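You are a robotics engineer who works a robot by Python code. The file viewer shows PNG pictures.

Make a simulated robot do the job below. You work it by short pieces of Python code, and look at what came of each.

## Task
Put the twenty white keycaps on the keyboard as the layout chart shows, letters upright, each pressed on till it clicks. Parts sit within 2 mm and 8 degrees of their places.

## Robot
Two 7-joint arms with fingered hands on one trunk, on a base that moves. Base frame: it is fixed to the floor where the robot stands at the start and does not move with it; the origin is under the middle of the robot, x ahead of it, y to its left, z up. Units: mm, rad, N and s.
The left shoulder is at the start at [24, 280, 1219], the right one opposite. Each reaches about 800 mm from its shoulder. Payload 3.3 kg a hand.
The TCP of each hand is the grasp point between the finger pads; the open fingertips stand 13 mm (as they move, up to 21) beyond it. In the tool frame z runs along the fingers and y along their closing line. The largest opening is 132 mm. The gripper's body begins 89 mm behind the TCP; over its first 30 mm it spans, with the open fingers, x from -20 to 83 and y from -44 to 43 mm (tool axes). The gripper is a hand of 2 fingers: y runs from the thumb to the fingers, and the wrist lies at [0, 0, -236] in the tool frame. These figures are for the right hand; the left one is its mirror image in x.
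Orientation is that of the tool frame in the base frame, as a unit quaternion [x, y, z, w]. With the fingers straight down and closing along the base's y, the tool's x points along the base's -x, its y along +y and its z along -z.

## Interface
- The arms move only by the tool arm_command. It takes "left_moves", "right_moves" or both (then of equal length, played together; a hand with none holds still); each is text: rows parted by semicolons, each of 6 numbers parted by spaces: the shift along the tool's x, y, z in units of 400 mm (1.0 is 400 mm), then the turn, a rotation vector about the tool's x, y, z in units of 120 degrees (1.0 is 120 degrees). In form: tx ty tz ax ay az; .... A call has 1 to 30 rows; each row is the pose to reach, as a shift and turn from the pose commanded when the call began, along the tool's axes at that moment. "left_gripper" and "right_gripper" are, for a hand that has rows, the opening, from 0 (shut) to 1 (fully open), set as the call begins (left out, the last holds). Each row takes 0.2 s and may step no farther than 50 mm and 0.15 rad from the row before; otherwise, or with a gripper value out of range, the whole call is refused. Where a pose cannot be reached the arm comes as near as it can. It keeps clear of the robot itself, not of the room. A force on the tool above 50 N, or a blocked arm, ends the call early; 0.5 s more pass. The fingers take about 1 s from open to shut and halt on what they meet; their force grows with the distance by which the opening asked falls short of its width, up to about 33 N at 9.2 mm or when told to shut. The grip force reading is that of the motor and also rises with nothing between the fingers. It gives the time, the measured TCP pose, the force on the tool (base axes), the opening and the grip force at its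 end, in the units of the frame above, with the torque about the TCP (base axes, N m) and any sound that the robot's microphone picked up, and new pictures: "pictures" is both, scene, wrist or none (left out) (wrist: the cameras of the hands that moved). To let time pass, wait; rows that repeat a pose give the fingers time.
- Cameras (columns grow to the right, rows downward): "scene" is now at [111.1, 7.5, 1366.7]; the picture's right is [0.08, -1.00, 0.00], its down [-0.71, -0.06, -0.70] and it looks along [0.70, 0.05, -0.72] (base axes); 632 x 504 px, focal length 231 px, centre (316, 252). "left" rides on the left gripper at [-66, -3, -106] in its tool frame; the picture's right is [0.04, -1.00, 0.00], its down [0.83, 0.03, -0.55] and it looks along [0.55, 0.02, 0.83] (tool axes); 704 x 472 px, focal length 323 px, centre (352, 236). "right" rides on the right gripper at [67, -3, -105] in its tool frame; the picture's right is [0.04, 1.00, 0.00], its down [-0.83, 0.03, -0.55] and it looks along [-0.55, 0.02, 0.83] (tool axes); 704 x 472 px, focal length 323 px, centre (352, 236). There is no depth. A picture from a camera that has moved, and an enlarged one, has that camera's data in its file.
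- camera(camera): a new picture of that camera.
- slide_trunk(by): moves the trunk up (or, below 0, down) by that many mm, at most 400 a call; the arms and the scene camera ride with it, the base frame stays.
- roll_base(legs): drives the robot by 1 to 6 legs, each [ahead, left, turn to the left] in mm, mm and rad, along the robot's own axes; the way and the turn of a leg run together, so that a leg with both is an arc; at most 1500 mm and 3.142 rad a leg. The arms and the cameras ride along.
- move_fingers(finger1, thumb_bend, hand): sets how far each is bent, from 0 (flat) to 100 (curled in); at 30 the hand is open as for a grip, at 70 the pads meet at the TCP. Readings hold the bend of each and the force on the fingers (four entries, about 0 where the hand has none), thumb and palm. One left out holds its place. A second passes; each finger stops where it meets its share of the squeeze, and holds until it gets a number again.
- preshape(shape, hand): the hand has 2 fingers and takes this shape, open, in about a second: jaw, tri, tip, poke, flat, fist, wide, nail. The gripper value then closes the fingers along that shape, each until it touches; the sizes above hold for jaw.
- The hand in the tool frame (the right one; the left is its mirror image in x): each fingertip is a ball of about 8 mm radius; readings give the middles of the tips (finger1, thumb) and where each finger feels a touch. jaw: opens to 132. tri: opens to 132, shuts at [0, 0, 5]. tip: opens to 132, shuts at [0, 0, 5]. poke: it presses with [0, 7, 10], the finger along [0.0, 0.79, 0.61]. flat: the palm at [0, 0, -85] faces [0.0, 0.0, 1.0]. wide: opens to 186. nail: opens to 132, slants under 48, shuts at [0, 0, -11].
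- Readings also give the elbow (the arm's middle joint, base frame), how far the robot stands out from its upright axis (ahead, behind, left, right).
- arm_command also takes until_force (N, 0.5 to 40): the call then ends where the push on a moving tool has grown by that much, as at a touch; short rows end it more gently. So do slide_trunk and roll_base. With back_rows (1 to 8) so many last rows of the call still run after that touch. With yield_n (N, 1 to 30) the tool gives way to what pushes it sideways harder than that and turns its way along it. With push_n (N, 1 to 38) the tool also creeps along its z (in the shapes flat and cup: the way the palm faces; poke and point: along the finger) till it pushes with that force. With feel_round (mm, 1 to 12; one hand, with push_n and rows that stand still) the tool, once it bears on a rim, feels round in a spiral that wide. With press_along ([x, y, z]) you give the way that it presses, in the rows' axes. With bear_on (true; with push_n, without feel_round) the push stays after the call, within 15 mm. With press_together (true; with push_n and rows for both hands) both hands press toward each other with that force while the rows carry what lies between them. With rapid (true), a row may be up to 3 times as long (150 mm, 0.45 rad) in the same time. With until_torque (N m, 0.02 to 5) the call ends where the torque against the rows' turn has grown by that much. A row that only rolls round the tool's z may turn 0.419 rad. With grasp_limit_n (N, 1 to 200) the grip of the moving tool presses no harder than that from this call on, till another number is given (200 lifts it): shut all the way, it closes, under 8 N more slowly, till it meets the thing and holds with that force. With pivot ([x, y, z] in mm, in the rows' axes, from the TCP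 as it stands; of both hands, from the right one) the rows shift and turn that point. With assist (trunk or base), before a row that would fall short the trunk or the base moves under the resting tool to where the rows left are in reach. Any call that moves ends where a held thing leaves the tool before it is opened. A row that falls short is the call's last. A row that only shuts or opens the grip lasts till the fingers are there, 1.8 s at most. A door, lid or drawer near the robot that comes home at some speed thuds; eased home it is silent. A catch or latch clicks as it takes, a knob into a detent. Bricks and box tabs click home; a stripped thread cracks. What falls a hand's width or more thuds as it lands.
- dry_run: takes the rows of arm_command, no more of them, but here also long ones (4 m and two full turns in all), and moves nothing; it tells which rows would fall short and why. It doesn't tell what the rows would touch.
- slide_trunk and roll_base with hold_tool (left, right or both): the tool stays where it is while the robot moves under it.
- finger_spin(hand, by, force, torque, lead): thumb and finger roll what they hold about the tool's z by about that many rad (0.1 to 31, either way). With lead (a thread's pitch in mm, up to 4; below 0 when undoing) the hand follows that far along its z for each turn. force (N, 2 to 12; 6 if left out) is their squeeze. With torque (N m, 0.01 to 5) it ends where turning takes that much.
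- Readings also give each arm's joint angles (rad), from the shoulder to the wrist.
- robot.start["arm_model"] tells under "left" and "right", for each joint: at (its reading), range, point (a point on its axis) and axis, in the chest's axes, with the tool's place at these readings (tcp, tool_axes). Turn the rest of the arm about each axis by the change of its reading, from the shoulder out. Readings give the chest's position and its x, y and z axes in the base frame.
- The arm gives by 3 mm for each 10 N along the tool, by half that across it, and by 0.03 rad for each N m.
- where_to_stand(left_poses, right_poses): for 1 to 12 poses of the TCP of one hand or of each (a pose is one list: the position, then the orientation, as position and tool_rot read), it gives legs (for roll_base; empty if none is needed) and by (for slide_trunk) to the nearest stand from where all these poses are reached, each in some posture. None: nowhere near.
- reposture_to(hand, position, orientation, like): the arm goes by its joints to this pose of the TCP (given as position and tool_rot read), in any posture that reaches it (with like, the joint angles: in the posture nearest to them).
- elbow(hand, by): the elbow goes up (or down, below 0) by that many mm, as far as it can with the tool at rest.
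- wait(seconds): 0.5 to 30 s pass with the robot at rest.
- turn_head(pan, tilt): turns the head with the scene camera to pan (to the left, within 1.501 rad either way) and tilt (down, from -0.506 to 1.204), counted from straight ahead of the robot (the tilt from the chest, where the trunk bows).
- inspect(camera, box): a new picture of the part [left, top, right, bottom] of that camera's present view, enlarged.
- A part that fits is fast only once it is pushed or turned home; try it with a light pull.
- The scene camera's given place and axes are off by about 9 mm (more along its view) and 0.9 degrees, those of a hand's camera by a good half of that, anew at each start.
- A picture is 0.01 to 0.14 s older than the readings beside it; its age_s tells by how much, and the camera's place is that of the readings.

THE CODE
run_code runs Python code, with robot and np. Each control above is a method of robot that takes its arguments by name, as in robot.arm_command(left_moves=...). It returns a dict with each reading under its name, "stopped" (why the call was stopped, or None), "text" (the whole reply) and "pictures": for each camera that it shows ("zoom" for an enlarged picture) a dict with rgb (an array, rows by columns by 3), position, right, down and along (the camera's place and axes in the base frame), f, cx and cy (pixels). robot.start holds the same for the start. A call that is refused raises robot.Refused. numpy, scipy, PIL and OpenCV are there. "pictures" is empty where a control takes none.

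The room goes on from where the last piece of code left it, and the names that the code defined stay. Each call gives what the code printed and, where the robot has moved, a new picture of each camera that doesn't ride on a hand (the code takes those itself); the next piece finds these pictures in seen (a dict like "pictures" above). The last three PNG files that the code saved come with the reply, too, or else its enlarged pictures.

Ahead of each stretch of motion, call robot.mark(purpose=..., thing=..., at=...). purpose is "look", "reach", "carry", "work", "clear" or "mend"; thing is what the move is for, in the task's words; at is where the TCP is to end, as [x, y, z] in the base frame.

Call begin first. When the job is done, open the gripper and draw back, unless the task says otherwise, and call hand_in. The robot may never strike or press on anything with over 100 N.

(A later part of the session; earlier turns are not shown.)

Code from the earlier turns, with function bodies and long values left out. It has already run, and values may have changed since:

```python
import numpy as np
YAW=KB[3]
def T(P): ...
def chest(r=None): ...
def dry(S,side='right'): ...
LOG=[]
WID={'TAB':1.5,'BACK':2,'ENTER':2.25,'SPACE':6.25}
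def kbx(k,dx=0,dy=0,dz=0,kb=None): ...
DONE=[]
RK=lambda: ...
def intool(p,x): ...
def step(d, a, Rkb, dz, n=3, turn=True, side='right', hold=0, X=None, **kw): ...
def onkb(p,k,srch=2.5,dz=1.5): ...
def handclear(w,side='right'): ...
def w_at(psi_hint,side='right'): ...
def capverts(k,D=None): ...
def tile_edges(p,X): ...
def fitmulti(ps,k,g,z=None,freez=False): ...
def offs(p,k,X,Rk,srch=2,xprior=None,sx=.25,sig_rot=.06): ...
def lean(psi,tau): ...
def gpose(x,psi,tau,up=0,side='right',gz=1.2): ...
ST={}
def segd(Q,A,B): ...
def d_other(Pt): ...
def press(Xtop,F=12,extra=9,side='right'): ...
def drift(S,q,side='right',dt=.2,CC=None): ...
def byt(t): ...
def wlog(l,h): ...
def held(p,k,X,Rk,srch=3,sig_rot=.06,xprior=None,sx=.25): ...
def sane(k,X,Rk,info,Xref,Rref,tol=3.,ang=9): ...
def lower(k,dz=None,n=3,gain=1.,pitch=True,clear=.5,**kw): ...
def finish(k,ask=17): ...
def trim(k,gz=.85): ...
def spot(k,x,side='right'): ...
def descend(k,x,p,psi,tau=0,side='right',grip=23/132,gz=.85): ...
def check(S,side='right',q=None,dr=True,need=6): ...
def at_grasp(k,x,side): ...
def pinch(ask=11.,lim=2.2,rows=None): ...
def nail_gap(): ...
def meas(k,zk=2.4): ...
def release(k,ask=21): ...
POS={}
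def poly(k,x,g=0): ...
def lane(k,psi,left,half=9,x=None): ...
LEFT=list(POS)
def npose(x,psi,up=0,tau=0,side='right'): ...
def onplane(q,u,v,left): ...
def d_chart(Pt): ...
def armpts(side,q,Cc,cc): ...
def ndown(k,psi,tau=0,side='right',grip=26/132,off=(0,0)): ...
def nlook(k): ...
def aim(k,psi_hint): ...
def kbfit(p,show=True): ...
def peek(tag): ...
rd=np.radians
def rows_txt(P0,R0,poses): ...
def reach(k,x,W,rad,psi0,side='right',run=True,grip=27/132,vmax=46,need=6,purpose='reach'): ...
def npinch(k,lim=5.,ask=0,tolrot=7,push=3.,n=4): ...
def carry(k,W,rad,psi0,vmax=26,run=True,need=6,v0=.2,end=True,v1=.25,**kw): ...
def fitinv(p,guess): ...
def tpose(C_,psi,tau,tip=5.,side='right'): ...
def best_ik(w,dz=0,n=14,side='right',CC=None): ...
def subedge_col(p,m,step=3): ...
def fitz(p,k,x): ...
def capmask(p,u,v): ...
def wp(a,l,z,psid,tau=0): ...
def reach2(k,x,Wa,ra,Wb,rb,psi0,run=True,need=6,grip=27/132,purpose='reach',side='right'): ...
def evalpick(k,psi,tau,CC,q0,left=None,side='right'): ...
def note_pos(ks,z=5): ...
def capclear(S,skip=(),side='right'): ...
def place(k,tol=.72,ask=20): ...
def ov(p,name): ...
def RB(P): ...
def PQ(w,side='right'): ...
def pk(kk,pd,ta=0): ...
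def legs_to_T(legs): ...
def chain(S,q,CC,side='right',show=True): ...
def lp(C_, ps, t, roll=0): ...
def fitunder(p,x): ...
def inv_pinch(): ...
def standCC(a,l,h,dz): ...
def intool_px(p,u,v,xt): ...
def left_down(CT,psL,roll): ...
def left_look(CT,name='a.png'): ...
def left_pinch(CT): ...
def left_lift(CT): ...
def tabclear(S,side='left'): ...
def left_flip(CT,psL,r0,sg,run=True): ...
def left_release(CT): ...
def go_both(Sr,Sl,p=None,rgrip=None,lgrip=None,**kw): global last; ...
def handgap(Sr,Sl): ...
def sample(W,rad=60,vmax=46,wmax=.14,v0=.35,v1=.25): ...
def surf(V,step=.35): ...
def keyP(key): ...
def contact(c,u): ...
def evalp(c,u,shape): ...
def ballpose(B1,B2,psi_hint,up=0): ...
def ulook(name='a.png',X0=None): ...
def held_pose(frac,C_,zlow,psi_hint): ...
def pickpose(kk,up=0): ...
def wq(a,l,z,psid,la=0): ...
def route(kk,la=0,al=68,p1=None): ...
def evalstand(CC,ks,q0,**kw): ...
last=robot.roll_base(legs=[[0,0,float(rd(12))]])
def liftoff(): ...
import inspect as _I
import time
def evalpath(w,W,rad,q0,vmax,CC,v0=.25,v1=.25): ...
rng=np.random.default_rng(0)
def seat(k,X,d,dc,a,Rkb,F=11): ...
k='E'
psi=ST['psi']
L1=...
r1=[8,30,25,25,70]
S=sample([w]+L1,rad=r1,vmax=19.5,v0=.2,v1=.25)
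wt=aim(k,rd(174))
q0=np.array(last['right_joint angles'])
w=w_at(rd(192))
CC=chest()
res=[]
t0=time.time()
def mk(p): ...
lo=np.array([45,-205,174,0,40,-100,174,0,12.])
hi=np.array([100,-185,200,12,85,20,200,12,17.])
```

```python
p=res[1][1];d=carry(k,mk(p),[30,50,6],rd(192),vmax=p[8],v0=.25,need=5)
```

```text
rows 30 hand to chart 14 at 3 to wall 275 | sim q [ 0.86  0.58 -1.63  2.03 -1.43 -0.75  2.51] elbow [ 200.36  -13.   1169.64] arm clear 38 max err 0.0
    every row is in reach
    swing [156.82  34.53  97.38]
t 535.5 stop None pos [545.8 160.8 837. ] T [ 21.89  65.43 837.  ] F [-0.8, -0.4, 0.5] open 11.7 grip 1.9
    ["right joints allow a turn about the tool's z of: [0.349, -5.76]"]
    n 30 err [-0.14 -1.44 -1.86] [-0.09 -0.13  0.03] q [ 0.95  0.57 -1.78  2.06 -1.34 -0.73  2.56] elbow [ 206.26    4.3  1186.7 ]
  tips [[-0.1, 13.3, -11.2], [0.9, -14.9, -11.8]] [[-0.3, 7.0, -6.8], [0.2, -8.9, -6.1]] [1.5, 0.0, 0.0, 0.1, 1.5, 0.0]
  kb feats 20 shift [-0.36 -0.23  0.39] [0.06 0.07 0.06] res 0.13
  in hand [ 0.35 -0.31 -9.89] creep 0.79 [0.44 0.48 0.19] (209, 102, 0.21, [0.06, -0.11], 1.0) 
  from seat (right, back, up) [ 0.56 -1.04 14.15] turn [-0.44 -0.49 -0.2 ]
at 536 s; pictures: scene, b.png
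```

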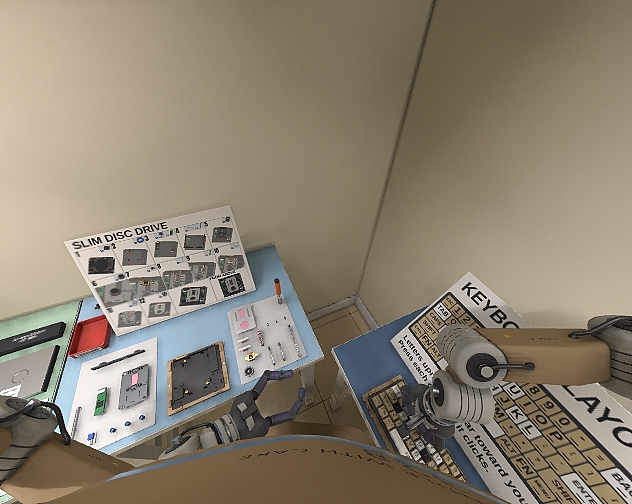

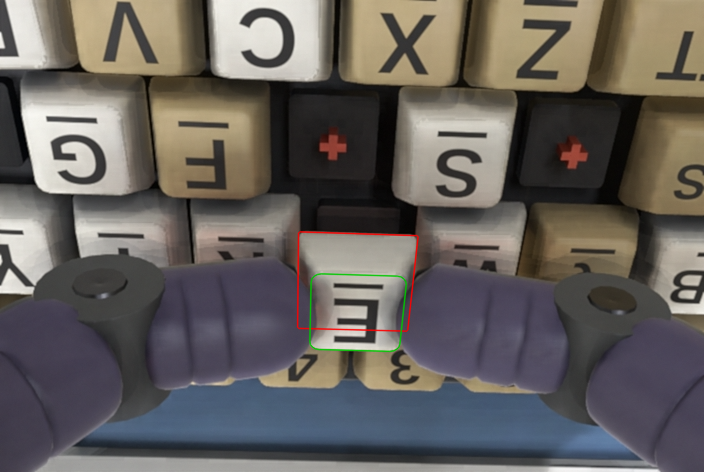

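```python
place('E');print(DONE,LEFT)
```

```text
aim dz 9.0 shift [-0.81  0.48  5.13] turn [-0.   0.  -0.2]
t 536.4 stop None pos [547.7 163.1 833.7] T [ 23.56  67.91 833.7 ] F [-1.2, 0.3, 0.8] open 11.7 grip 2.9
    ["right joints allow a turn about the tool's z of: [0.524, -5.76]"]
  tips [[-0.1, 13.3, -11.2], [0.9, -14.9, -11.8]] [[-0.2, 7.6, -7.0], [-0.2, -9.1, -6.1]] [1.5, 0.1, 0.1, 0.0, 1.5, 0.0]
  kb feats 20 shift [-0.59  0.23 -0.01] [ 0.1   0.03 -0.03] res 0.17
  in hand [ 0.35 -0.31 -9.87] creep 0.01 [-0.12 -0.01 -0.04] (209, 111, 0.22, [0.05, -0.04], 1.0) 
  from seat (right, back, up) [-0.67  0.25 10.77] turn [-0.41 -0.29 -0.14]
  aim dz 8.7 shift [ 0.27 -0.62  2.01] turn [-0.    0.   -0.14]
t 536.9 stop None pos [546.5 160.9 832.4] T [ 22.58  65.6  832.4 ] F [0.0, 0.1, 0.4] open 11.7 grip 1.1
    ["right joints allow a turn about the tool's z of: [0.524, -5.76]"]
  tips [[-0.1, 13.3, -11.2], [0.9, -14.9, -11.8]] [[0.1, 6.2, -7.4], [0.3, -9.2, -5.9]] [1.5, 0.0, 0.0, 0.0, 1.5, 0.0]
  kb feats 20 shift [ 0.03  0.11 -0.02] [0.05 0.06 0.03] res 0.15
  in hand [ 0.34 -0.31 -9.86] creep 0.0 [-0.04 -0.01  0.01] (209, 109, 0.22, [0.05, -0.07], 1.0) 
  from seat (right, back, up) [1.49 0.38 9.07] turn [-0.42 -0.31 -0.14]
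  aim dz 8.7 shift [0.36 1.34 0.35] turn [-0.    0.   -0.14]
t 537.4 stop None pos [545.5 162.3 832.8] T [ 21.45  66.9  832.8 ] F [0.5, 0.2, -0.5] open 11.7 grip 1.9
    ["right joints allow a turn about the tool's z of: [0.524, -5.76]"]
  tips [[-0.1, 13.3, -11.2], [0.9, -14.9, -11.8]] [[-0.1, 7.5, -7.1], [-0.4, -9.0, -5.2]] [1.6, 0.0, 0.1, 0.0, 1.5, 0.1]
  kb feats 20 shift [-0.25  0.85 -0.75] [ 0.11 -0.1  -0.27] res 0.16
  in hand [ 0.34 -0.31 -9.86] creep 0.0 [ 0.11 -0.01  0.02] (209, 113, 0.22, [0.05, 0.03], 1.0) 
  from seat (right, back, up) [ 0.37 -0.39  8.78] turn [-0.41 -0.44  0.05]
  gap 1.2
t 538.3 stop None pos [545.7 162.2 832.9] T [ 21.66  66.82 832.9 ] F [-0.5, -0.6, 0.1] open 18.7 grip 0.0
    ["right joints allow a turn about the tool's z of: [0.524, -5.76]"]
  tips [[-0.6, 18.1, -11.2], [-0.9, -19.0, -10.4]] None
  kb feats 21 shift [-0.35  0.66 -0.73] [ 0.07 -0.12  0.04] res 0.16
  in tool [ 0.75 -0.18 -3.07] (209, 151, 0.11, [-0.17, -0.12], 1.0) | top from seat [ 0.06 -0.53  2.06] if centred [0.02 0.   1.24] turn [-1.3   0.01  0.47]
t 538.9 stop None pos [547.  164.3 834.6] T [ 22.74  69.04 834.6 ] F [-0.2, -0.4, -0.2] open 19.1 grip 0.1
    ["right joints allow a turn about the tool's z of: [0.524, -5.76]"]
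t 541.8 stop stopped in row 8 (right hand): the force on the tool changed by as much as was asked; the commanded pose now lies on the row's line, as far along as the tool got pos [545.9 164.8 829. ] T [ 21.6   69.42 829.  ] F [-0.1, 0.0, 2.8] open 0.1 grip 15.1
    ["right joints allow a turn about the tool's z of: [0.524, -5.76]", 'heard: snap', "stopped in row 8 (right hand): the force on the tool changed by as much as was asked; the commanded pose now lies on the row's line, as far along as the tool got"]
  CLICK E 16
['Y', 'SPACE', 'N', 'B', 'S', 'G', 'BACK', 'W', 'R', 'TAB', 'K', 'T', 'U', 'C', 'L', 'E'] ['ENTER', 'A', 'H', 'D']
at 542 s; pictures: scene, b.png, a.png
```

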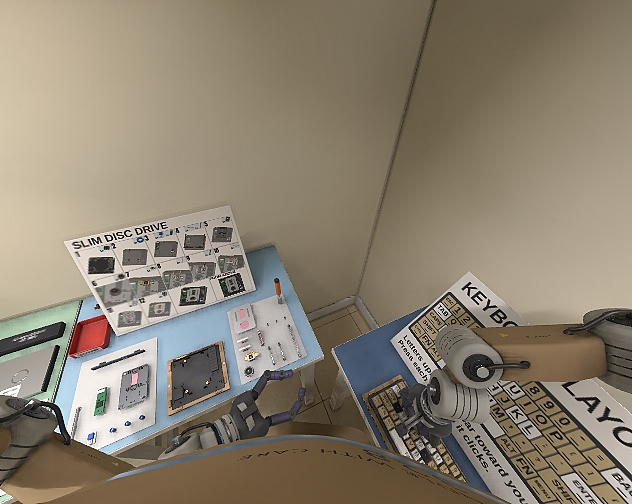

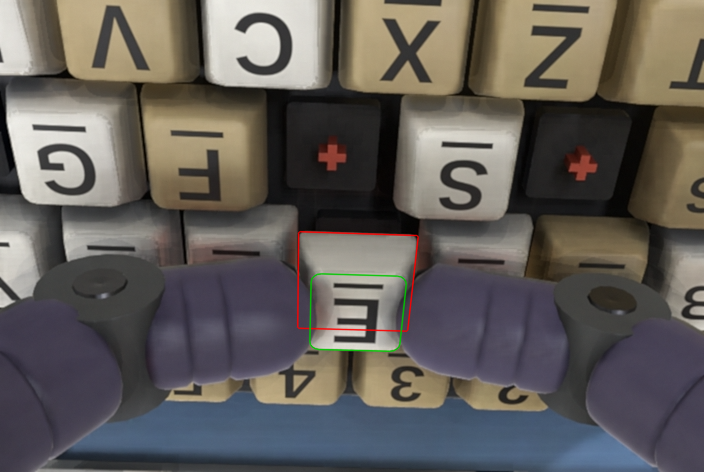

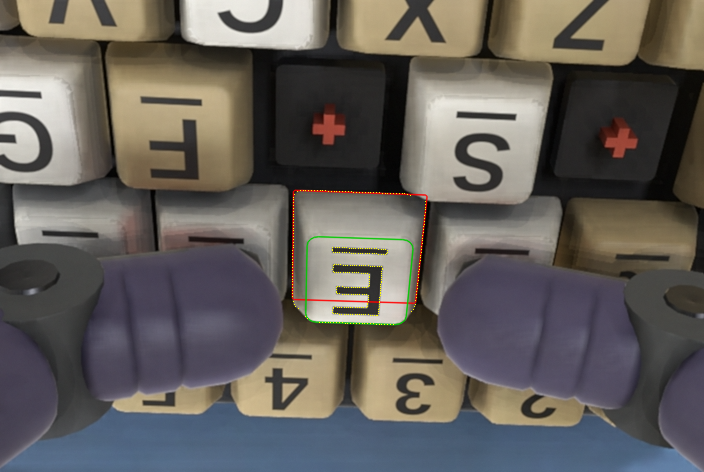

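```python
k='ENTER';x=POS[k];print(x,WID,lane(k,rd(179.4),LEFT),lane(k,rd(269.4),LEFT,half=21))
w0=w_at(rd(174));CC=chest();q0=np.array(last['right_joint angles'])
for t_ in(0,4,8):
    tau=rd(t_);psi=rd(179.4)
    W=[np.r_[w0[:2],852,w0[3:]],wp(48,-30,860,182),wp(70,-252,860,190),wp(356,-256,850,198),wp(361,-50,846,198,rd(2)),npose(x,psi,28,tau)]
    rad=[15,50,70,60,40]
    S=sample([w0]+W+[npose(x,psi,0,tau)],rad=rad+[5]);print(t_);qp=chain(S,q0,CC)
    wg=npose(x,psi,3,tau)
    L1=[wp(358,0,805,192,rd(3)),wp(361,-110,804,198,rd(2)),wp(356,-256,804,200,rd(2)),wp(200,-256,804,270,rd(4))]
    S1=sample([wg]+L1,rad=[25,40,70],vmax=18,v0=.2,v1=.25);q1=chain(S1,qp,CC);print(drift(np.vstack([wg,S1]),qp))
    wt=np.r_[kbx(k)[:2],839,rd(444.3),lean(rd(444.3),tau)]
    L2=[wp(88,-245,804,335,tau),wp(45,-200,843,375,tau),np.r_[wt[:2],845,wt[3:]],wt]
    S2=sample([L1[-1]]+L2,rad=[20,30,6],vmax=12,v0=.25,v1=.25);q2=chain(S2,q1,CC);print(drift(np.vstack([L1[-1],S2]),q1))
    wu=wt.copy();wu[4:]=0;wu[2]=828;chain(sample([wt,wu]),q2,CC)
```

```text
[863.58 111.63  -0.01 808.34] {'TAB': 1.5, 'BACK': 2, 'ENTER': 2.25, 'SPACE': 6.25} ((30.7, 'A'), 99) ((66.4, 'A'), 52)
0
  n 23 q [ 0.82  0.94 -1.31  0.97 -1.02 -0.14  0.93] elbow [ 251.  -94. 1211.] arm 19 at 18 hand [21. 26.] table 56 err 0.0 margin 0.1
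  n 28 q [ 0.03  1.55 -1.77  1.78  0.24 -0.18 -0.63] elbow [ 245. -261. 1305.] arm 23 at 6 hand [20. 28.] table 59 err 0.0 margin 0.45
[-30.98 -22.66 129.41]
  n 27 q [ 0.82  0.94 -2.44  2.37 -0.17 -1.21 -3.  ] elbow [ 245. -119. 1195.] arm 60 at 26 hand [ 12. 158.] table 61 err 10.4 margin 0.0
[-118.52 -267.1    78.8 ]
  n 1 q [ 0.81  0.91 -2.45  2.33 -0.14 -1.19 -3.  ] elbow [ 242. -113. 1190.] arm 56 at 0 hand [ 54. 351.] table 86 err 2.7 margin 0.0
4
  n 23 q [ 0.78  0.98 -1.31  1.1  -0.97 -0.24  1.  ] elbow [ 253. -107. 1212.] arm 20 at 17 hand [21. 26.] table 55 err 0.0 margin 0.1
  n 28 q [ 0.03  1.55 -1.78  1.78  0.24 -0.18 -0.63] elbow [ 245. -261. 1305.] arm 23 at 7 hand [20. 28.] table 59 err 0.0 margin 0.49
[-21.28 -19.24 125.84]
  n 27 q [ 0.55  0.88 -1.85  2.36 -1.22 -1.15 -2.26] elbow [ 220. -129. 1159.] arm 35 at 25 hand [ 13. 158.] table 62 err 0.0 margin 0.13
[-252.06 -295.97   85.4 ]
  n 2 q [ 0.43  1.04 -1.84  2.33 -0.59 -1.2  -2.93] elbow [ 229. -176. 1179.] arm 52 at 1 hand [ 54. 351.] table 86 err 7.8 margin 0.07
8
  n 23 q [ 0.75  1.   -1.31  1.21 -0.92 -0.34  1.06] elbow [ 253. -116. 1212.] arm 20 at 17 hand [21. 26.] table 55 err 0.0 margin 0.1
  n 28 q [ 0.04  1.55 -1.78  1.78  0.24 -0.18 -0.63] elbow [ 245. -261. 1305.] arm 23 at 7 hand [20. 28.] table 58 err 0.0 margin 0.54
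[-15.47 -20.44 128.05]
  n 27 q [ 0.77  0.72 -2.08  2.34 -1.29 -1.03 -1.98] elbow [ 215.  -67. 1161.] arm 38 at 26 hand [ 11. 158.] table 61 err 0.0 margin 0.14
[-273.02 -390.12  107.77]
  n 3 q [ 0.61  0.99 -2.09  2.33 -0.5  -1.2  -2.88] elbow [ 236. -147. 1183.] arm 39 at 0 hand [ 54. 351.] table 86 err 7.3 margin 0.12
at 542 s; pictures: none, as the robot has not moved
```

```python
for t_ in(0,-4,-8):
    tau=rd(t_);psi=rd(179.4)
    W=[np.r_[w0[:2],852,w0[3:]],wp(48,-30,860,182),wp(70,-252,860,190),wp(356,-256,850,198),wp(361,-50,846,198,rd(2)),npose(x,psi,28,tau)]
    rad=[15,50,70,60,40]
    S=sample([w0]+W+[npose(x,psi,0,tau)],rad=rad+[5]);print(t_);qp=chain(S,q0,CC)
    wg=npose(x,psi,3,tau)
    L1=[wp(358,0,805,192,rd(0)),wp(361,-110,804,198,rd(2)),wp(356,-256,804,198,rd(1)),wp(200,-262,804,180,rd(-2))]
    S1=sample([wg]+L1,rad=[25,40,70],vmax=18,v0=.2,v1=.25);q1=chain(S1,qp,CC);print(drift(np.vstack([wg,S1]),qp))
    wt=np.r_[kbx(k)[:2],839,rd(84.3),lean(rd(84.3),tau)]
    L2=[wp(70,-255,804,150,tau),wp(20,-205,843,115,tau),np.r_[wt[:2],845,wt[3:]],wt]
    S2=sample([L1[-1]]+L2,rad=[20,30,6],vmax=12,v0=.25,v1=.25);q2=chain(S2,q1,CC);print(drift(np.vstack([L1[-1],S2]),q1))
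    wu=wt.copy();wu[2]=828;chain(sample([wt,wu]),q2,CC)
print(np.array([r_['right_joint angles'] for r_ in LOG if 'right_position' in r_ and np.linalg.norm(T(np.array(r_['right_position']))[:2]-[40,-125])<30][-6:]))
```

```text
0
  n 23 q [ 0.82  0.94 -1.31  0.97 -1.02 -0.14  0.93] elbow [ 251.  -94. 1211.] arm 19 at 18 hand [21. 26.] table 56 err 0.0 margin 0.1
  n 28 q [ 0.04  1.56 -1.7   1.79  0.07 -0.2   0.97] elbow [ 246. -259. 1308.] arm 14 at 4 hand [23. 24.] table 59 err 0.0 margin 0.44
[-31.6  -24.4  122.26]
  n 28 q [ 0.2   1.14 -1.69  2.37 -0.26 -1.21  2.96] elbow [ 225. -216. 1194.] arm 51 at 0 hand [ 20. 176.] table 62 err 0.0 margin 0.03
[  94.08 -138.1    72.1 ]
  n 1 q [ 0.18  1.12 -1.7   2.33 -0.18 -1.19  2.88] elbow [ 222. -218. 1189.] arm 65 at 0 hand [ 54. 351.] table 86 err 0.0 margin 0.12
-4
  n 23 q [ 0.86  0.87 -1.34  0.79 -1.07 -0.03  0.84] elbow [ 247.  -74. 1208.] arm 8 at 20 hand [21. 22.] table 55 err 0.0 margin 0.1
  n 28 q [ 0.04  1.56 -1.7   1.79  0.07 -0.2   0.97] elbow [ 246. -259. 1308.] arm 9 at 0 hand [23. 22.] table 59 err 0.0 margin 0.39
[-42.73 -31.54 130.52]
  n 28 q [-0.09  1.14 -1.69  2.36  0.64 -1.13  2.11] elbow [ 205. -254. 1191.] arm 51 at 0 hand [ 21. 176.] table 62 err 0.0 margin 0.13
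[42.33 25.84 58.83]
  n 1 q [-0.05  1.13 -1.69  2.32  0.53 -1.11  2.22] elbow [ 206. -249. 1189.] arm 88 at 0 hand [ 54. 351.] table 86 err 0.0 margin 0.2
-8
  n 23 q [ 0.93  0.75 -1.43  0.47 -1.13  0.15  0.69] elbow [ 235.  -37. 1203.] arm -6 at 20 hand [20.  6.] table 55 err 0.0 margin 0.1
  n 28 q [-0.01  1.56 -1.65  1.79  0.07 -0.2   0.97] elbow [ 246. -260. 1308.] arm -4 at 0 hand [23.  7.] table 58 err 0.0 margin 0.33
[-42.82 -57.47 173.41]
  n 28 q [-0.21  1.12 -1.65  2.35  0.84 -1.    1.92] elbow [ 195. -269. 1191.] arm 51 at 0 hand [ 22. 175.] table 61 err 0.0 margin 0.14
[55.96 27.6  58.36]
  n 1 q [-0.18  1.12 -1.66  2.3   0.76 -0.99  2.  ] elbow [ 196. -265. 1189.] arm 102 at 0 hand [ 54. 351.] table 85 err 0.0 margin 0.21
[[ 0.83  0.99 -2.07  2.19 -0.65 -0.92 -1.44]
 [ 0.81  1.01 -2.08  2.17 -0.59 -0.92 -1.5 ]
 [ 0.81  1.   -2.08  2.17 -0.6  -0.92 -1.49]
 [ 0.81  1.   -2.08  2.17 -0.59 -0.92 -1.49]
 [ 0.81  1.   -2.07  2.17 -0.61 -0.92 -1.48]
 [ 0.8   1.   -2.07  2.15 -0.58 -0.92 -1.5 ]]
at 542 s; pictures: none, as the robot has not moved
```

```python
tau=rd(-3)
wt=np.r_[kbx(k)[:2],839,rd(84.3),lean(rd(84.3),tau)];wu=wt.copy();wu[2]=826
S=sample([w0,np.r_[w0[:2],852,w0[3:]],wp(48,-30,860,182),wp(70,-255,850,170),wp(70,-255,810,150,tau),wp(20,-205,843,115,tau),wt,wu],rad=5,v0=1,v1=1);print(len(S));print(dry(S,'right')['text'][:600])
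W=[np.r_[w0[:2],852,w0[3:]],wp(48,-30,860,182),wp(70,-252,860,190),wp(356,-256,850,198),wp(361,-55,846,198,rd(2)),npose(x,psi,28,tau)]
rad=[15,50,70,60,40]
reach(k,x,W,rad,rd(174),run=False)
S=sample([w0]+W+[npose(x,psi,0,tau)],rad=rad+[5]);qp=chain(S,q0,CC)
```

```text
19
every row is in reach
right fingertips at the last pose, as now bent (base frame): [[514.0, -25.0, 836.0], [503.0, -24.0, 838.0]]
rows 22 hand to chart 19 at 9 to wall 26 | sim q [ 0.88  0.97 -1.3   0.99 -1.13 -0.09  0.93] elbow [ 257.84  -95.33 1225.06] arm clear 11 max err 0.0
    every row is in reach
  n 23 q [ 0.85  0.89 -1.33  0.84 -1.06 -0.05  0.86] elbow [ 248.  -80. 1209.] arm 11 at 20 hand [21. 26.] table 56 err 0.0 margin 0.1
at 542 s; pictures: scene
```

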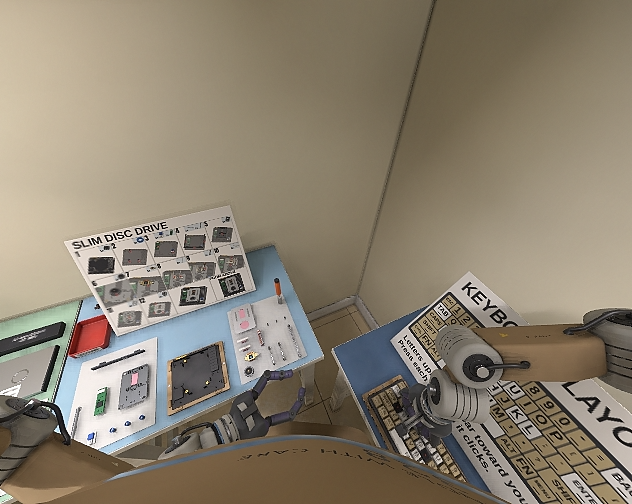

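```python
x=reach(k,x,W,rad,rd(174))
note_pos(['A','D','H'])
```

```text
rows 22 hand to chart 19 at 9 to wall 26 | sim q [ 0.88  0.97 -1.3   0.99 -1.13 -0.09  0.93] elbow [ 257.84  -95.33 1225.06] arm clear 11 max err 0.0
    every row is in reach
t 546.6 stop None pos [865.1 111.5 821.6] T [344.51  48.   821.6 ] F [0.2, 0.3, 0.2] open 26.0 grip 0.1
    ["right joints allow a turn about the tool's z of: [6.283, -4.363]"]
    n 22 err [ 1.65 -0.13 -4.  ] [ 0.03  0.21 -0.14] q [ 0.83  0.98 -1.22  1.   -1.14 -0.13  0.91] elbow [ 259.56 -100.14 1221.4 ]
  cap [863.95 111.53  -0.01 808.06] -0.4 z by size 807.7 rms 0.31
A [340.6 136.4 808.2] -132.1 0.31 808.2 moved [-0.84 -0.49 -0.  ] True
D [336.1 190.  808.1] -210.1 0.25 808.0 moved [-0.49 -0.36 -0.02] True
H [380.1 168.5 809.9] -182.5 70.86 814.0 moved [-11.45   0.05   0.32] False
at 547 s; pictures: scene, c.png
```

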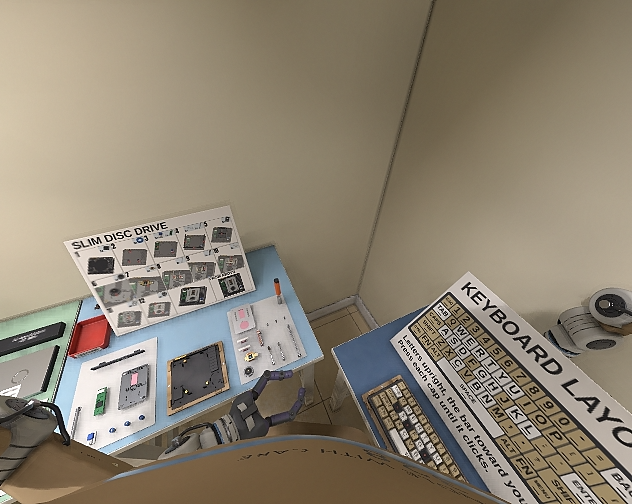

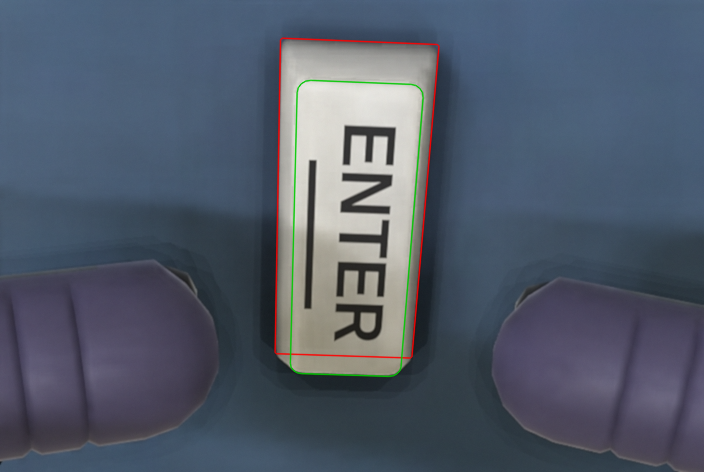

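```python
ndown(k,psi,tau,grip=25/132)
```

```text
t 548.6 stop None pos [863.4 111.5 799.2] T [342.81  47.84 799.2 ] F [-0.3, 0.1, 0.7] open 25.6 grip 0.2
    ["right joints allow a turn about the tool's z of: [6.283, -4.538]"]
    n 5 err [-0.43 -0.03  1.9 ] [-0.14  0.22 -0.14] q [ 0.8   0.92 -1.24  0.89 -1.08 -0.11  0.85] elbow [ 249.09  -87.82 1207.7 ]
  cap in tool [ 0.42  0.42 -9.45] yaw -180.0 rms 0.15 z by size 808.3 tips [[-0.4, 21.1, -11.3], [0.4, -21.3, -11.6]] [0.0, 0.0, 0.0, 0.1, 0.1, 0.1]
at 549 s; pictures: scene, a.png
```

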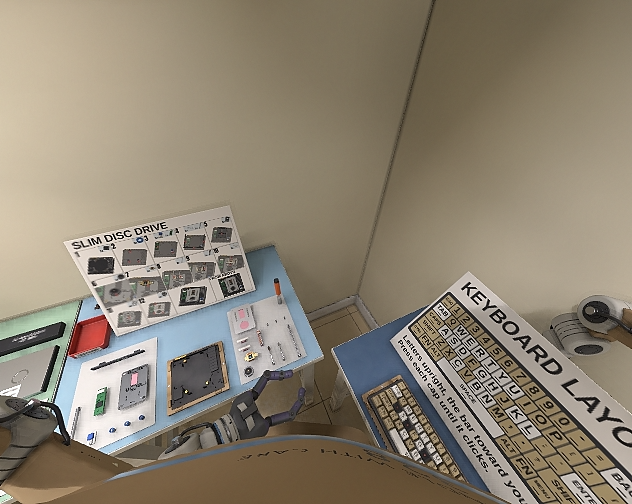

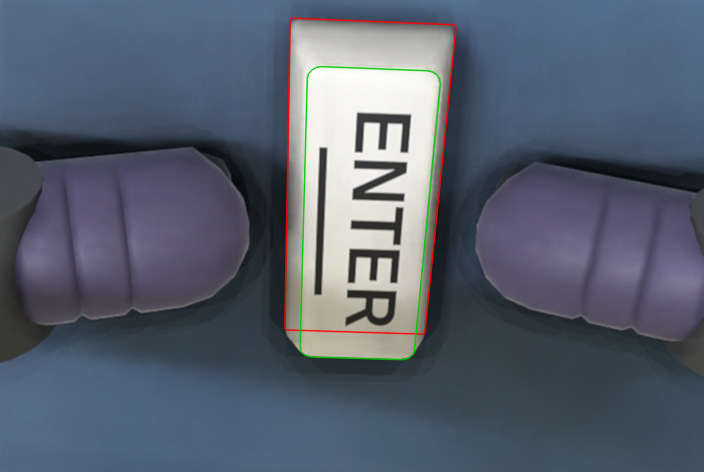

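```python
try:npinch(k,lim=2.9,push=2.,ask=11)
except AssertionError as e:
    f=last['right_finger forces'];print(e);assert str(e)=='poor pinch' and min(f[0],f[4])>1.1 and ST['X'][2]<-10
liftoff();psi=ST['psi'];print(np.degrees(psi))
```

```text
t 549.3 stop None pos [865.4 111.2 797.7] T [344.83  47.73 797.7 ] F [-0.3, 1.2, 1.2] open 25.5 grip 0.1
    ["right joints allow a turn about the tool's z of: [6.283, -4.538]"]
  set down [0.8, 0.0, 0.0, 0.1, 0.0, 0.1]
  cap in tool [  0.5    0.74 -10.61] yaw 180.0 rms 0.2 z by size 808.4 tips [[-0.4, 21.1, -11.3], [0.4, -21.3, -11.6]] [0.8, 0.0, 0.0, 0.1, 0.0, 0.1]
t 550.9 stop None pos [863.9 110.8 795.9] T [343.38  47.19 795.9 ] F [0.2, 0.4, 3.3] open 12.8 grip 3.2
    ["right joints allow a turn about the tool's z of: [6.283, -4.538]"]
  tips [[0.0, 13.1, -10.7], [-0.1, -15.5, -11.9]] [[-0.4, 8.2, -5.7], [-1.5, -10.8, -5.9]] [3.2, 0.0, 0.0, 0.0, 4.0, 0.1]
  in hand [  0.36  -1.06 -11.4 ] [ 0.06 -0.2   0.13] (627, 207, 0.16, [-0.01, 0.33], 0.96)
t 552.3 stop None pos [862.6 111.1 799.5] T [342.06  47.36 799.5 ] F [0.2, 0.7, -0.4] open 12.6 grip 2.6
    ["right joints allow a turn about the tool's z of: [6.283, -4.538]"]
  lifted tips [[0.0, 13.1, -10.7], [-0.2, -15.5, -10.6]] [[-0.2, 6.7, -5.7], [-1.3, -8.8, -8.0]] [1.8, 0.0, 0.0, 0.0, 2.0, 0.0] 
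   in hand [  0.61  -1.06 -11.35] d [ 0.25 -0.    0.05] [-0.55  0.13 -0.07] (627, 213, 0.15, [-0.03, 0.28], 0.97)
179.57149169898932
at 552 s; pictures: scene, a.png, b.png
```

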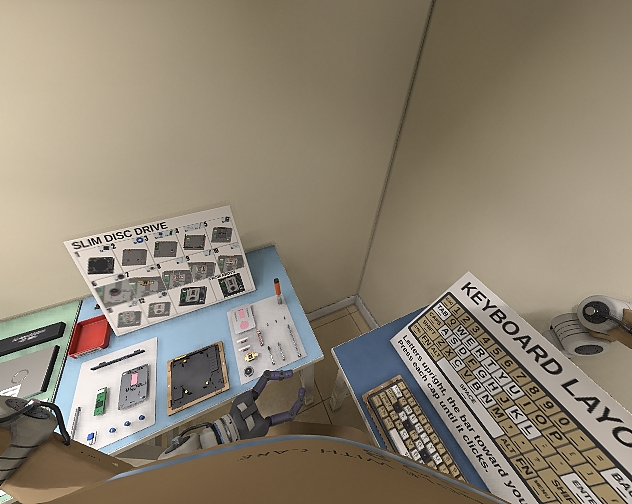

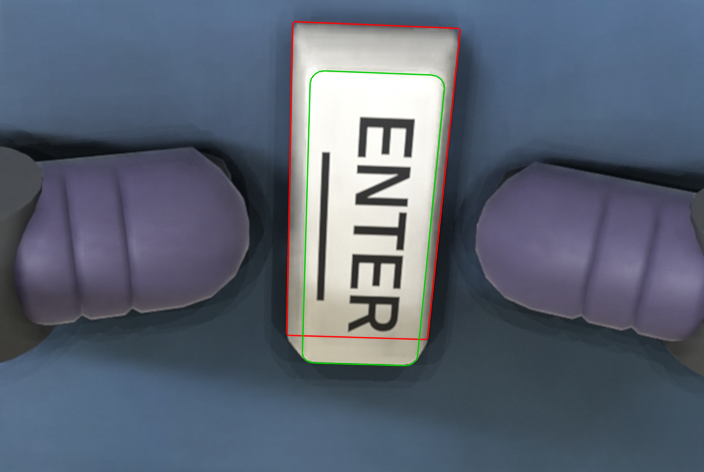

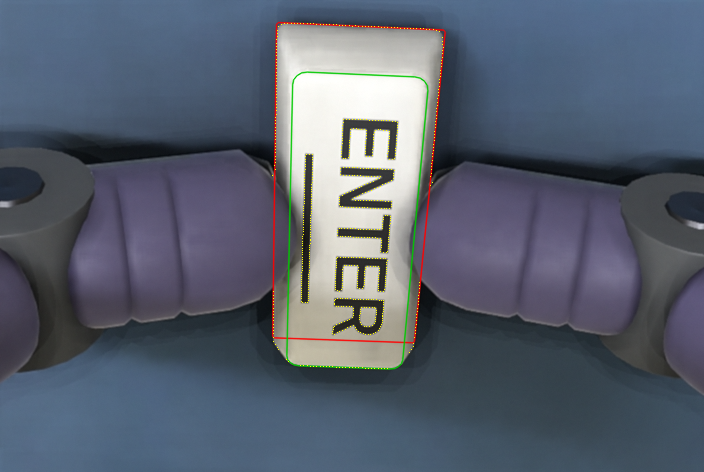

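```python
L1=[wp(354,0,805,190,rd(0)),wp(361,-70,805,198,rd(2)),wp(361,-110,805,198,rd(2)),wp(356,-256,805,198,rd(1)),wp(200,-260,804,182,rd(-2))]
r1=[25,25,25,70]
carry(k,L1,r1,psi,vmax=17,v0=.2,end=False,need=5,run=False)
if ST['ok']:carry(k,L1,r1,psi,vmax=17,v0=.2,end=False,need=5)
```

```text
rows 29 hand to chart 22 at 7 to wall 27 | sim q [-0.04  1.56 -1.62  1.79  0.07 -0.2   0.94] elbow [ 247.03 -258.9  1307.53] arm clear 11 max err 0.0
    every row is in reach
    swing [-39.87 -29.97 124.82]
rows 29 hand to chart 22 at 7 to wall 27 | sim q [-0.04  1.56 -1.62  1.79  0.07 -0.2   0.94] elbow [ 247.03 -258.9  1307.53] arm clear 11 max err 0.0
    every row is in reach
    swing [-39.87 -29.97 124.82]
t 558.6 stop None pos [ 691.2 -181.7  804.2] T [ 200.5  -260.98  804.2 ] F [-0.1, 0.6, 0.7] open 11.4 grip 1.1
    ["right joints allow a turn about the tool's z of: [1.92, -3.84]"]
    n 29 err [ 0.4  -1.02  0.2 ] [-0.17 -0.08 -0.05] q [-0.09  1.56 -1.58  1.79  0.08 -0.2   0.94] elbow [ 247.93 -257.87 1308.1 ]
  tips [[0.3, 13.3, -10.3], [0.7, -16.3, -11.6]] [[0.5, 6.1, -9.7], [1.0, -8.9, -6.8]] [1.6, 0.1, 0.1, 0.0, 1.5, 0.0]
  in hand [  0.56  -0.56 -10.24] creep 1.03 [ 2.43 -0.21 -0.09] (627, 208, 0.14, [0.04, -0.17], 0.95)
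at 559 s; pictures: scene, b.png
```

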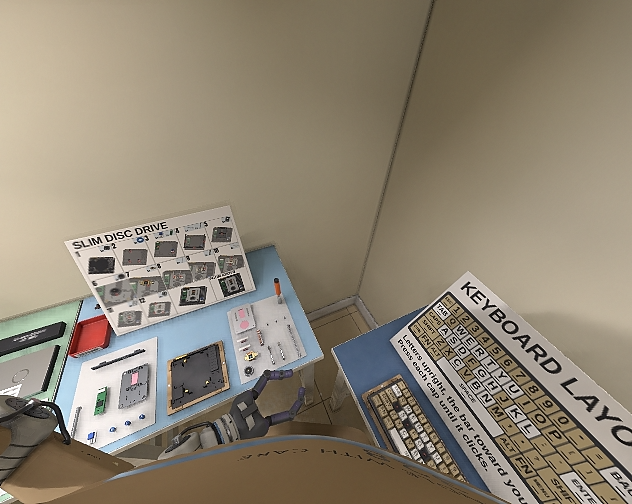

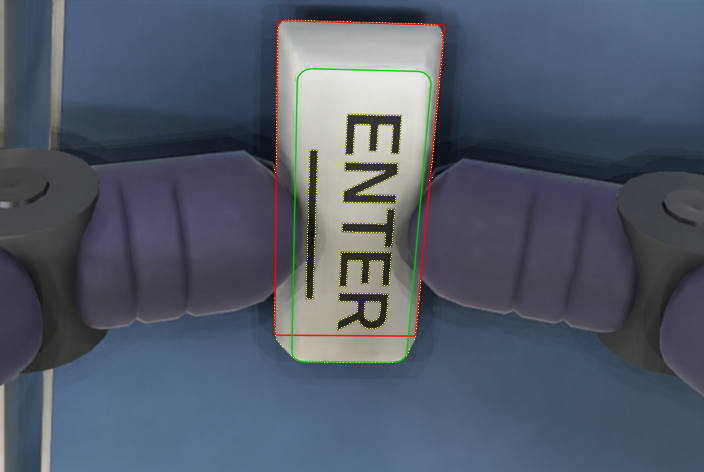

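```python
wt=aim(k,rd(84));print(np.degrees(wt[3:]),T(wt[:3]))
L2=[wp(75,-256,806,150,tau),wp(20,-205,843,112,tau),np.r_[wt[:2],845,wt[3:]],wt]
carry(k,L2,[25,30,6],rd(182),vmax=12,v0=.25,need=5,run=False)
if ST['ok']:d=carry(k,L2,[25,30,6],rd(182),vmax=12,v0=.25,need=5)
```

```text
[84.6   2.95 -2.36] [   4.5  -122.01  839.07]
rows 28 hand to chart 21 at 7 to wall 175 | sim q [-0.27  1.04 -1.54  2.36  0.92 -1.18  1.75] elbow [ 178.19 -273.24 1172.86] arm clear 49 max err 0.0
    every row is in reach
    swing [77.22 49.64 61.4 ]
rows 28 hand to chart 21 at 7 to wall 175 | sim q [-0.27  1.04 -1.54  2.36  0.92 -1.18  1.75] elbow [ 178.19 -273.24 1172.86] arm clear 49 max err 0.0
    every row is in reach
    swing [77.22 49.64 61.4 ]
t 564.5 stop None pos [509.3 -24.6 841. ] T [   3.94 -122.67  841.  ] F [0.5, 0.0, -0.8] open 10.8 grip 0.4
    ["right joints allow a turn about the tool's z of: [1.396, -4.712]"]
    n 28 err [-0.63 -0.6   1.93] [ 0.05 -0.32 -0.19] q [-0.28  1.02 -1.57  2.37  1.05 -1.16  1.64] elbow [ 171.63 -269.78 1174.1 ]
  tips [[0.3, 13.3, -10.3], [0.3, -14.9, -10.7]] [[0.3, 6.4, -8.2], [0.0, -8.4, -8.7]] [1.0, 0.0, 0.0, 0.0, 1.1, 0.1]
  kb feats 10 shift [ 0.52 -0.83 -0.13] [ 0.14 -0.09  0.04] res 0.15
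  in hand [ 0.64 -0.62 -9.47] creep 0.91 [ 0.47  0.01 -0.01] (627, 211, 0.13, [0.07, -0.27], 0.99) 
  from seat (right, back, up) [ 1.48 -0.01 17.14] turn [-0.14 -0.13  0.13]
at 564 s; pictures: scene, b.png
```

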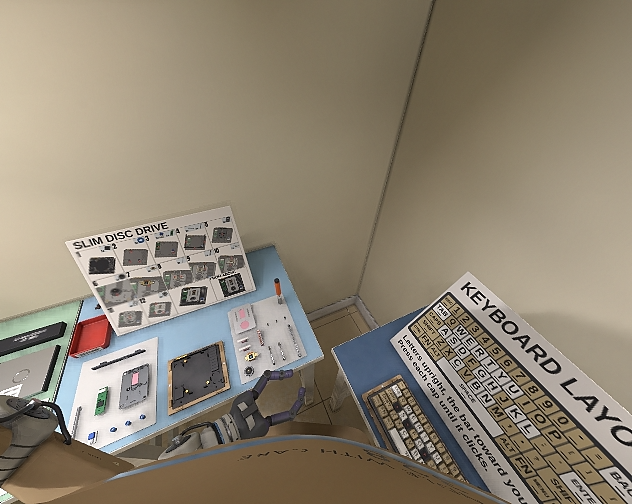

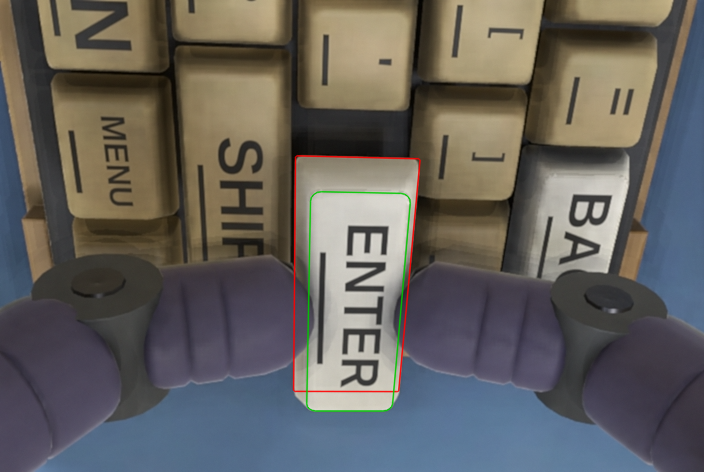

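```python
exec(_I.getsource(seat).replace('abs(py)>2.5','abs(py)>4.5'))
place('ENTER');print(DONE,LEFT)
```

```text
aim dz 9.3 shift [ 0.92 -0.32  7.85] turn [-0.01 -0.01  0.13]
t 565.4 stop None pos [510.4 -24.3 833.3] T [   5.   -122.26  833.3 ] F [0.0, 0.2, 0.8] open 10.8 grip 0.9
    ["right joints allow a turn about the tool's z of: [1.222, -4.887]"]
  tips [[0.3, 13.3, -10.3], [0.3, -14.9, -10.7]] [[0.5, 5.5, -8.6], [-0.4, -8.5, -9.6]] [1.2, 0.0, 0.1, 0.1, 1.1, 0.0]
  kb feats 10 shift [-0.41  0.38 -1.49] [ 0.02 -0.08  0.1 ] res 0.12
  in hand [ 0.66 -0.63 -9.43] creep 0.06 [-0.08 -0.09  0.02] (627, 211, 0.13, [0.07, -0.2], 0.99) 
  from seat (right, back, up) [-0.47 -0.36  8.02] turn [-0.37  0.08 -0.27]
  aim dz 8.9 shift [-0.36  0.36 -0.94] turn [ 0.02  0.01 -0.27]
t 566.4 stop None pos [511.7 -22.7 833.3] T [   6.14 -120.54  833.3 ] F [0.1, -0.7, 0.1] open 10.8 grip 0.6
    ["right joints allow a turn about the tool's z of: [1.222, -4.887]"]
  tips [[0.3, 13.3, -10.3], [0.3, -14.9, -10.7]] [[-0.2, 6.4, -7.9], [-0.1, -8.2, -8.6]] [1.1, 0.1, 0.0, 0.1, 1.1, 0.0]
  kb feats 10 shift [ 0.68  0.56 -0.41] [ 0.02 -0.15  0.03] res 0.11
  in hand [ 0.65 -0.63 -9.41] creep 0.0 [0.01 0.   0.  ] (627, 210, 0.12, [0.07, -0.25], 0.99) 
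  from seat (right, back, up) [-1.34 -0.06  8.95] turn [-0.45  0.07  0.29]
  aim dz 8.9 shift [-1.2   0.05 -0.03] turn [-0.02 -0.01  0.29]
t 566.9 stop None pos [510.6 -24.3 832.4] T [   5.2  -122.24  832.4 ] F [-0.2, 0.8, 0.1] open 10.8 grip 0.7
    ["right joints allow a turn about the tool's z of: [1.222, -4.887]"]
  tips [[0.3, 13.3, -10.3], [0.3, -14.9, -10.7]] [[-0.5, 6.1, -7.5], [-0.8, -8.6, -9.2]] [1.1, 0.1, 0.0, 0.0, 1.1, 0.0]
  kb feats 10 shift [-0.27 -0.03 -0.  ] [ 0.01 -0.13  0.08] res 0.15
  in hand [ 0.65 -0.63 -9.42] creep 0.0 [ 0.01  0.01 -0.  ] (627, 210, 0.13, [0.07, -0.25], 0.99) 
  from seat (right, back, up) [0.07 0.3  8.84] turn [-0.45  0.06  0.25]
  gap 1.0
t 567.9 stop None pos [510.5 -24.1 832.4] T [   5.08 -122.05  832.4 ] F [-0.1, 0.3, -1.7] open 18.2 grip 0.1
    ["right joints allow a turn about the tool's z of: [1.222, -4.887]"]
  tips [[0.4, 18.1, -9.3], [0.0, -19.1, -11.2]] None
  kb feats 10 shift [-0.06  0.19  0.05] [-0.01 -0.13  0.07] res 0.11
  in tool [ 0.36 -1.13 -1.95] (627, 250, 0.11, [-0.1, -0.28], 0.99) | top from seat [ 0.   -0.19  1.38] if centred [ 0.03 -0.19  1.33] turn [-0.12  0.4  -0.02]
t 568.5 stop None pos [511.2 -23.2 835.8] T [   5.69 -121.09  835.8 ] F [0.5, -0.5, -0.9] open 18.3 grip 0.1
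    ["right joints allow a turn about the tool's z of: [1.222, -4.887]"]
t 571.1 stop stopped in row 8 (right hand): the force on the tool changed by as much as was asked; the commanded pose now lies on the row's line, as far along as the tool got pos [510.2 -25.  831.5] T [   4.87 -122.98  831.5 ] F [-0.7, -0.2, 0.2] open 0.2 grip 14.9
    ["right joints allow a turn about the tool's z of: [1.222, -4.887]", 'heard: snap', "stopped in row 8 (right hand): the force on the tool changed by as much as was asked; the commanded pose now lies on the row's line, as far along as the tool got"]
  CLICK ENTER 17
['Y', 'SPACE', 'N', 'B', 'S', 'G', 'BACK', 'W', 'R', 'TAB', 'K', 'T', 'U', 'C', 'L', 'E', 'ENTER'] ['A', 'H', 'D']
at 571 s; pictures: scene, b.png, a.png
```

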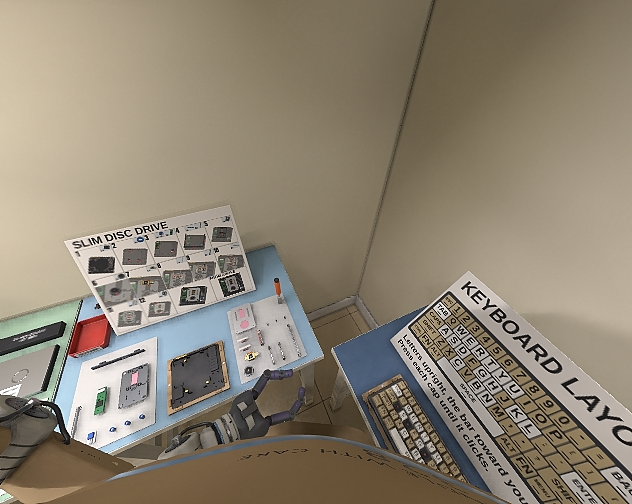

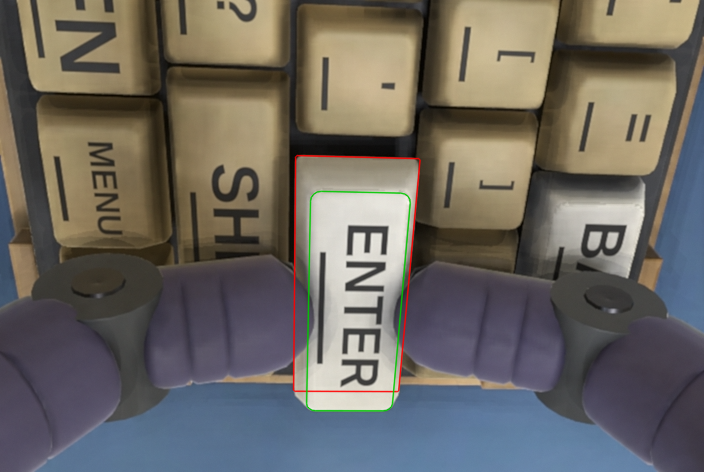

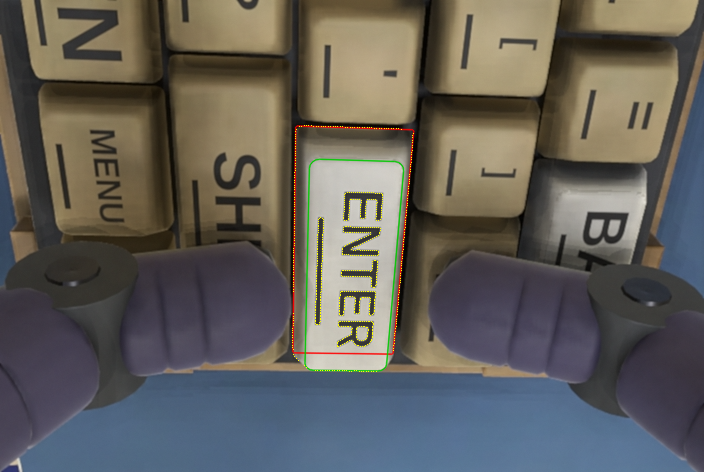

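```python
for kk,ps in(('A',(228,138,318)),('H',(158,248,68+360)),('D',(150,240))):
    for p_ in ps:print(kk,p_,lane(kk,rd(p_),LEFT),[tuple(np.round(handclear(npose(POS[kk],rd(p_),0,rd(t_))))) for t_ in(-6,0,6)])
print(T([251.9,116.4,0]),np.degrees(.99-YAW))
```

```text
A 228 ((20.0, 'D'), 57) [(np.float64(15.0), np.float64(22.0)), (np.float64(14.0), np.float64(25.0)), (np.float64(11.0), np.float64(28.0))]
A 138 ((5.6, 'H'), 99) [(np.float64(21.0), np.float64(21.0)), (np.float64(11.0), np.float64(36.0)), (np.float64(4.0), np.float64(41.0))]
A 318 ((5.6, 'H'), 99) [(np.float64(20.0), np.float64(14.0)), (np.float64(22.0), np.float64(5.0)), (np.float64(23.0), np.float64(-4.0))]
H 158 ((18.2, 'A'), 99) [(np.float64(64.0), np.float64(-34.0)), (np.float64(53.0), np.float64(-10.0)), (np.float64(42.0), np.float64(7.0))]
H 248 ((3.3, 'D'), 99) [(np.float64(56.0), np.float64(-36.0)), (np.float64(56.0), np.float64(-34.0)), (np.float64(55.0), np.float64(-33.0))]
H 428 ((3.3, 'D'), 99) [(np.float64(55.0), np.float64(-33.0)), (np.float64(56.0), np.float64(-34.0)), (np.float64(56.0), np.float64(-36.0))]
D 150 ((7.1, 'A'), 99) [(np.float64(26.0), np.float64(23.0)), (np.float64(24.0), np.float64(45.0)), (np.float64(23.0), np.float64(55.0))]
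D 240 ((3.2, 'H'), 47) [(np.float64(8.0), np.float64(22.0)), (np.float64(8.0), np.float64(24.0)), (np.float64(8.0), np.float64(26.0))]
[-266.16   -7.86    0.  ] 62.40727893830185
at 571 s; pictures: none, as the robot has not moved
```

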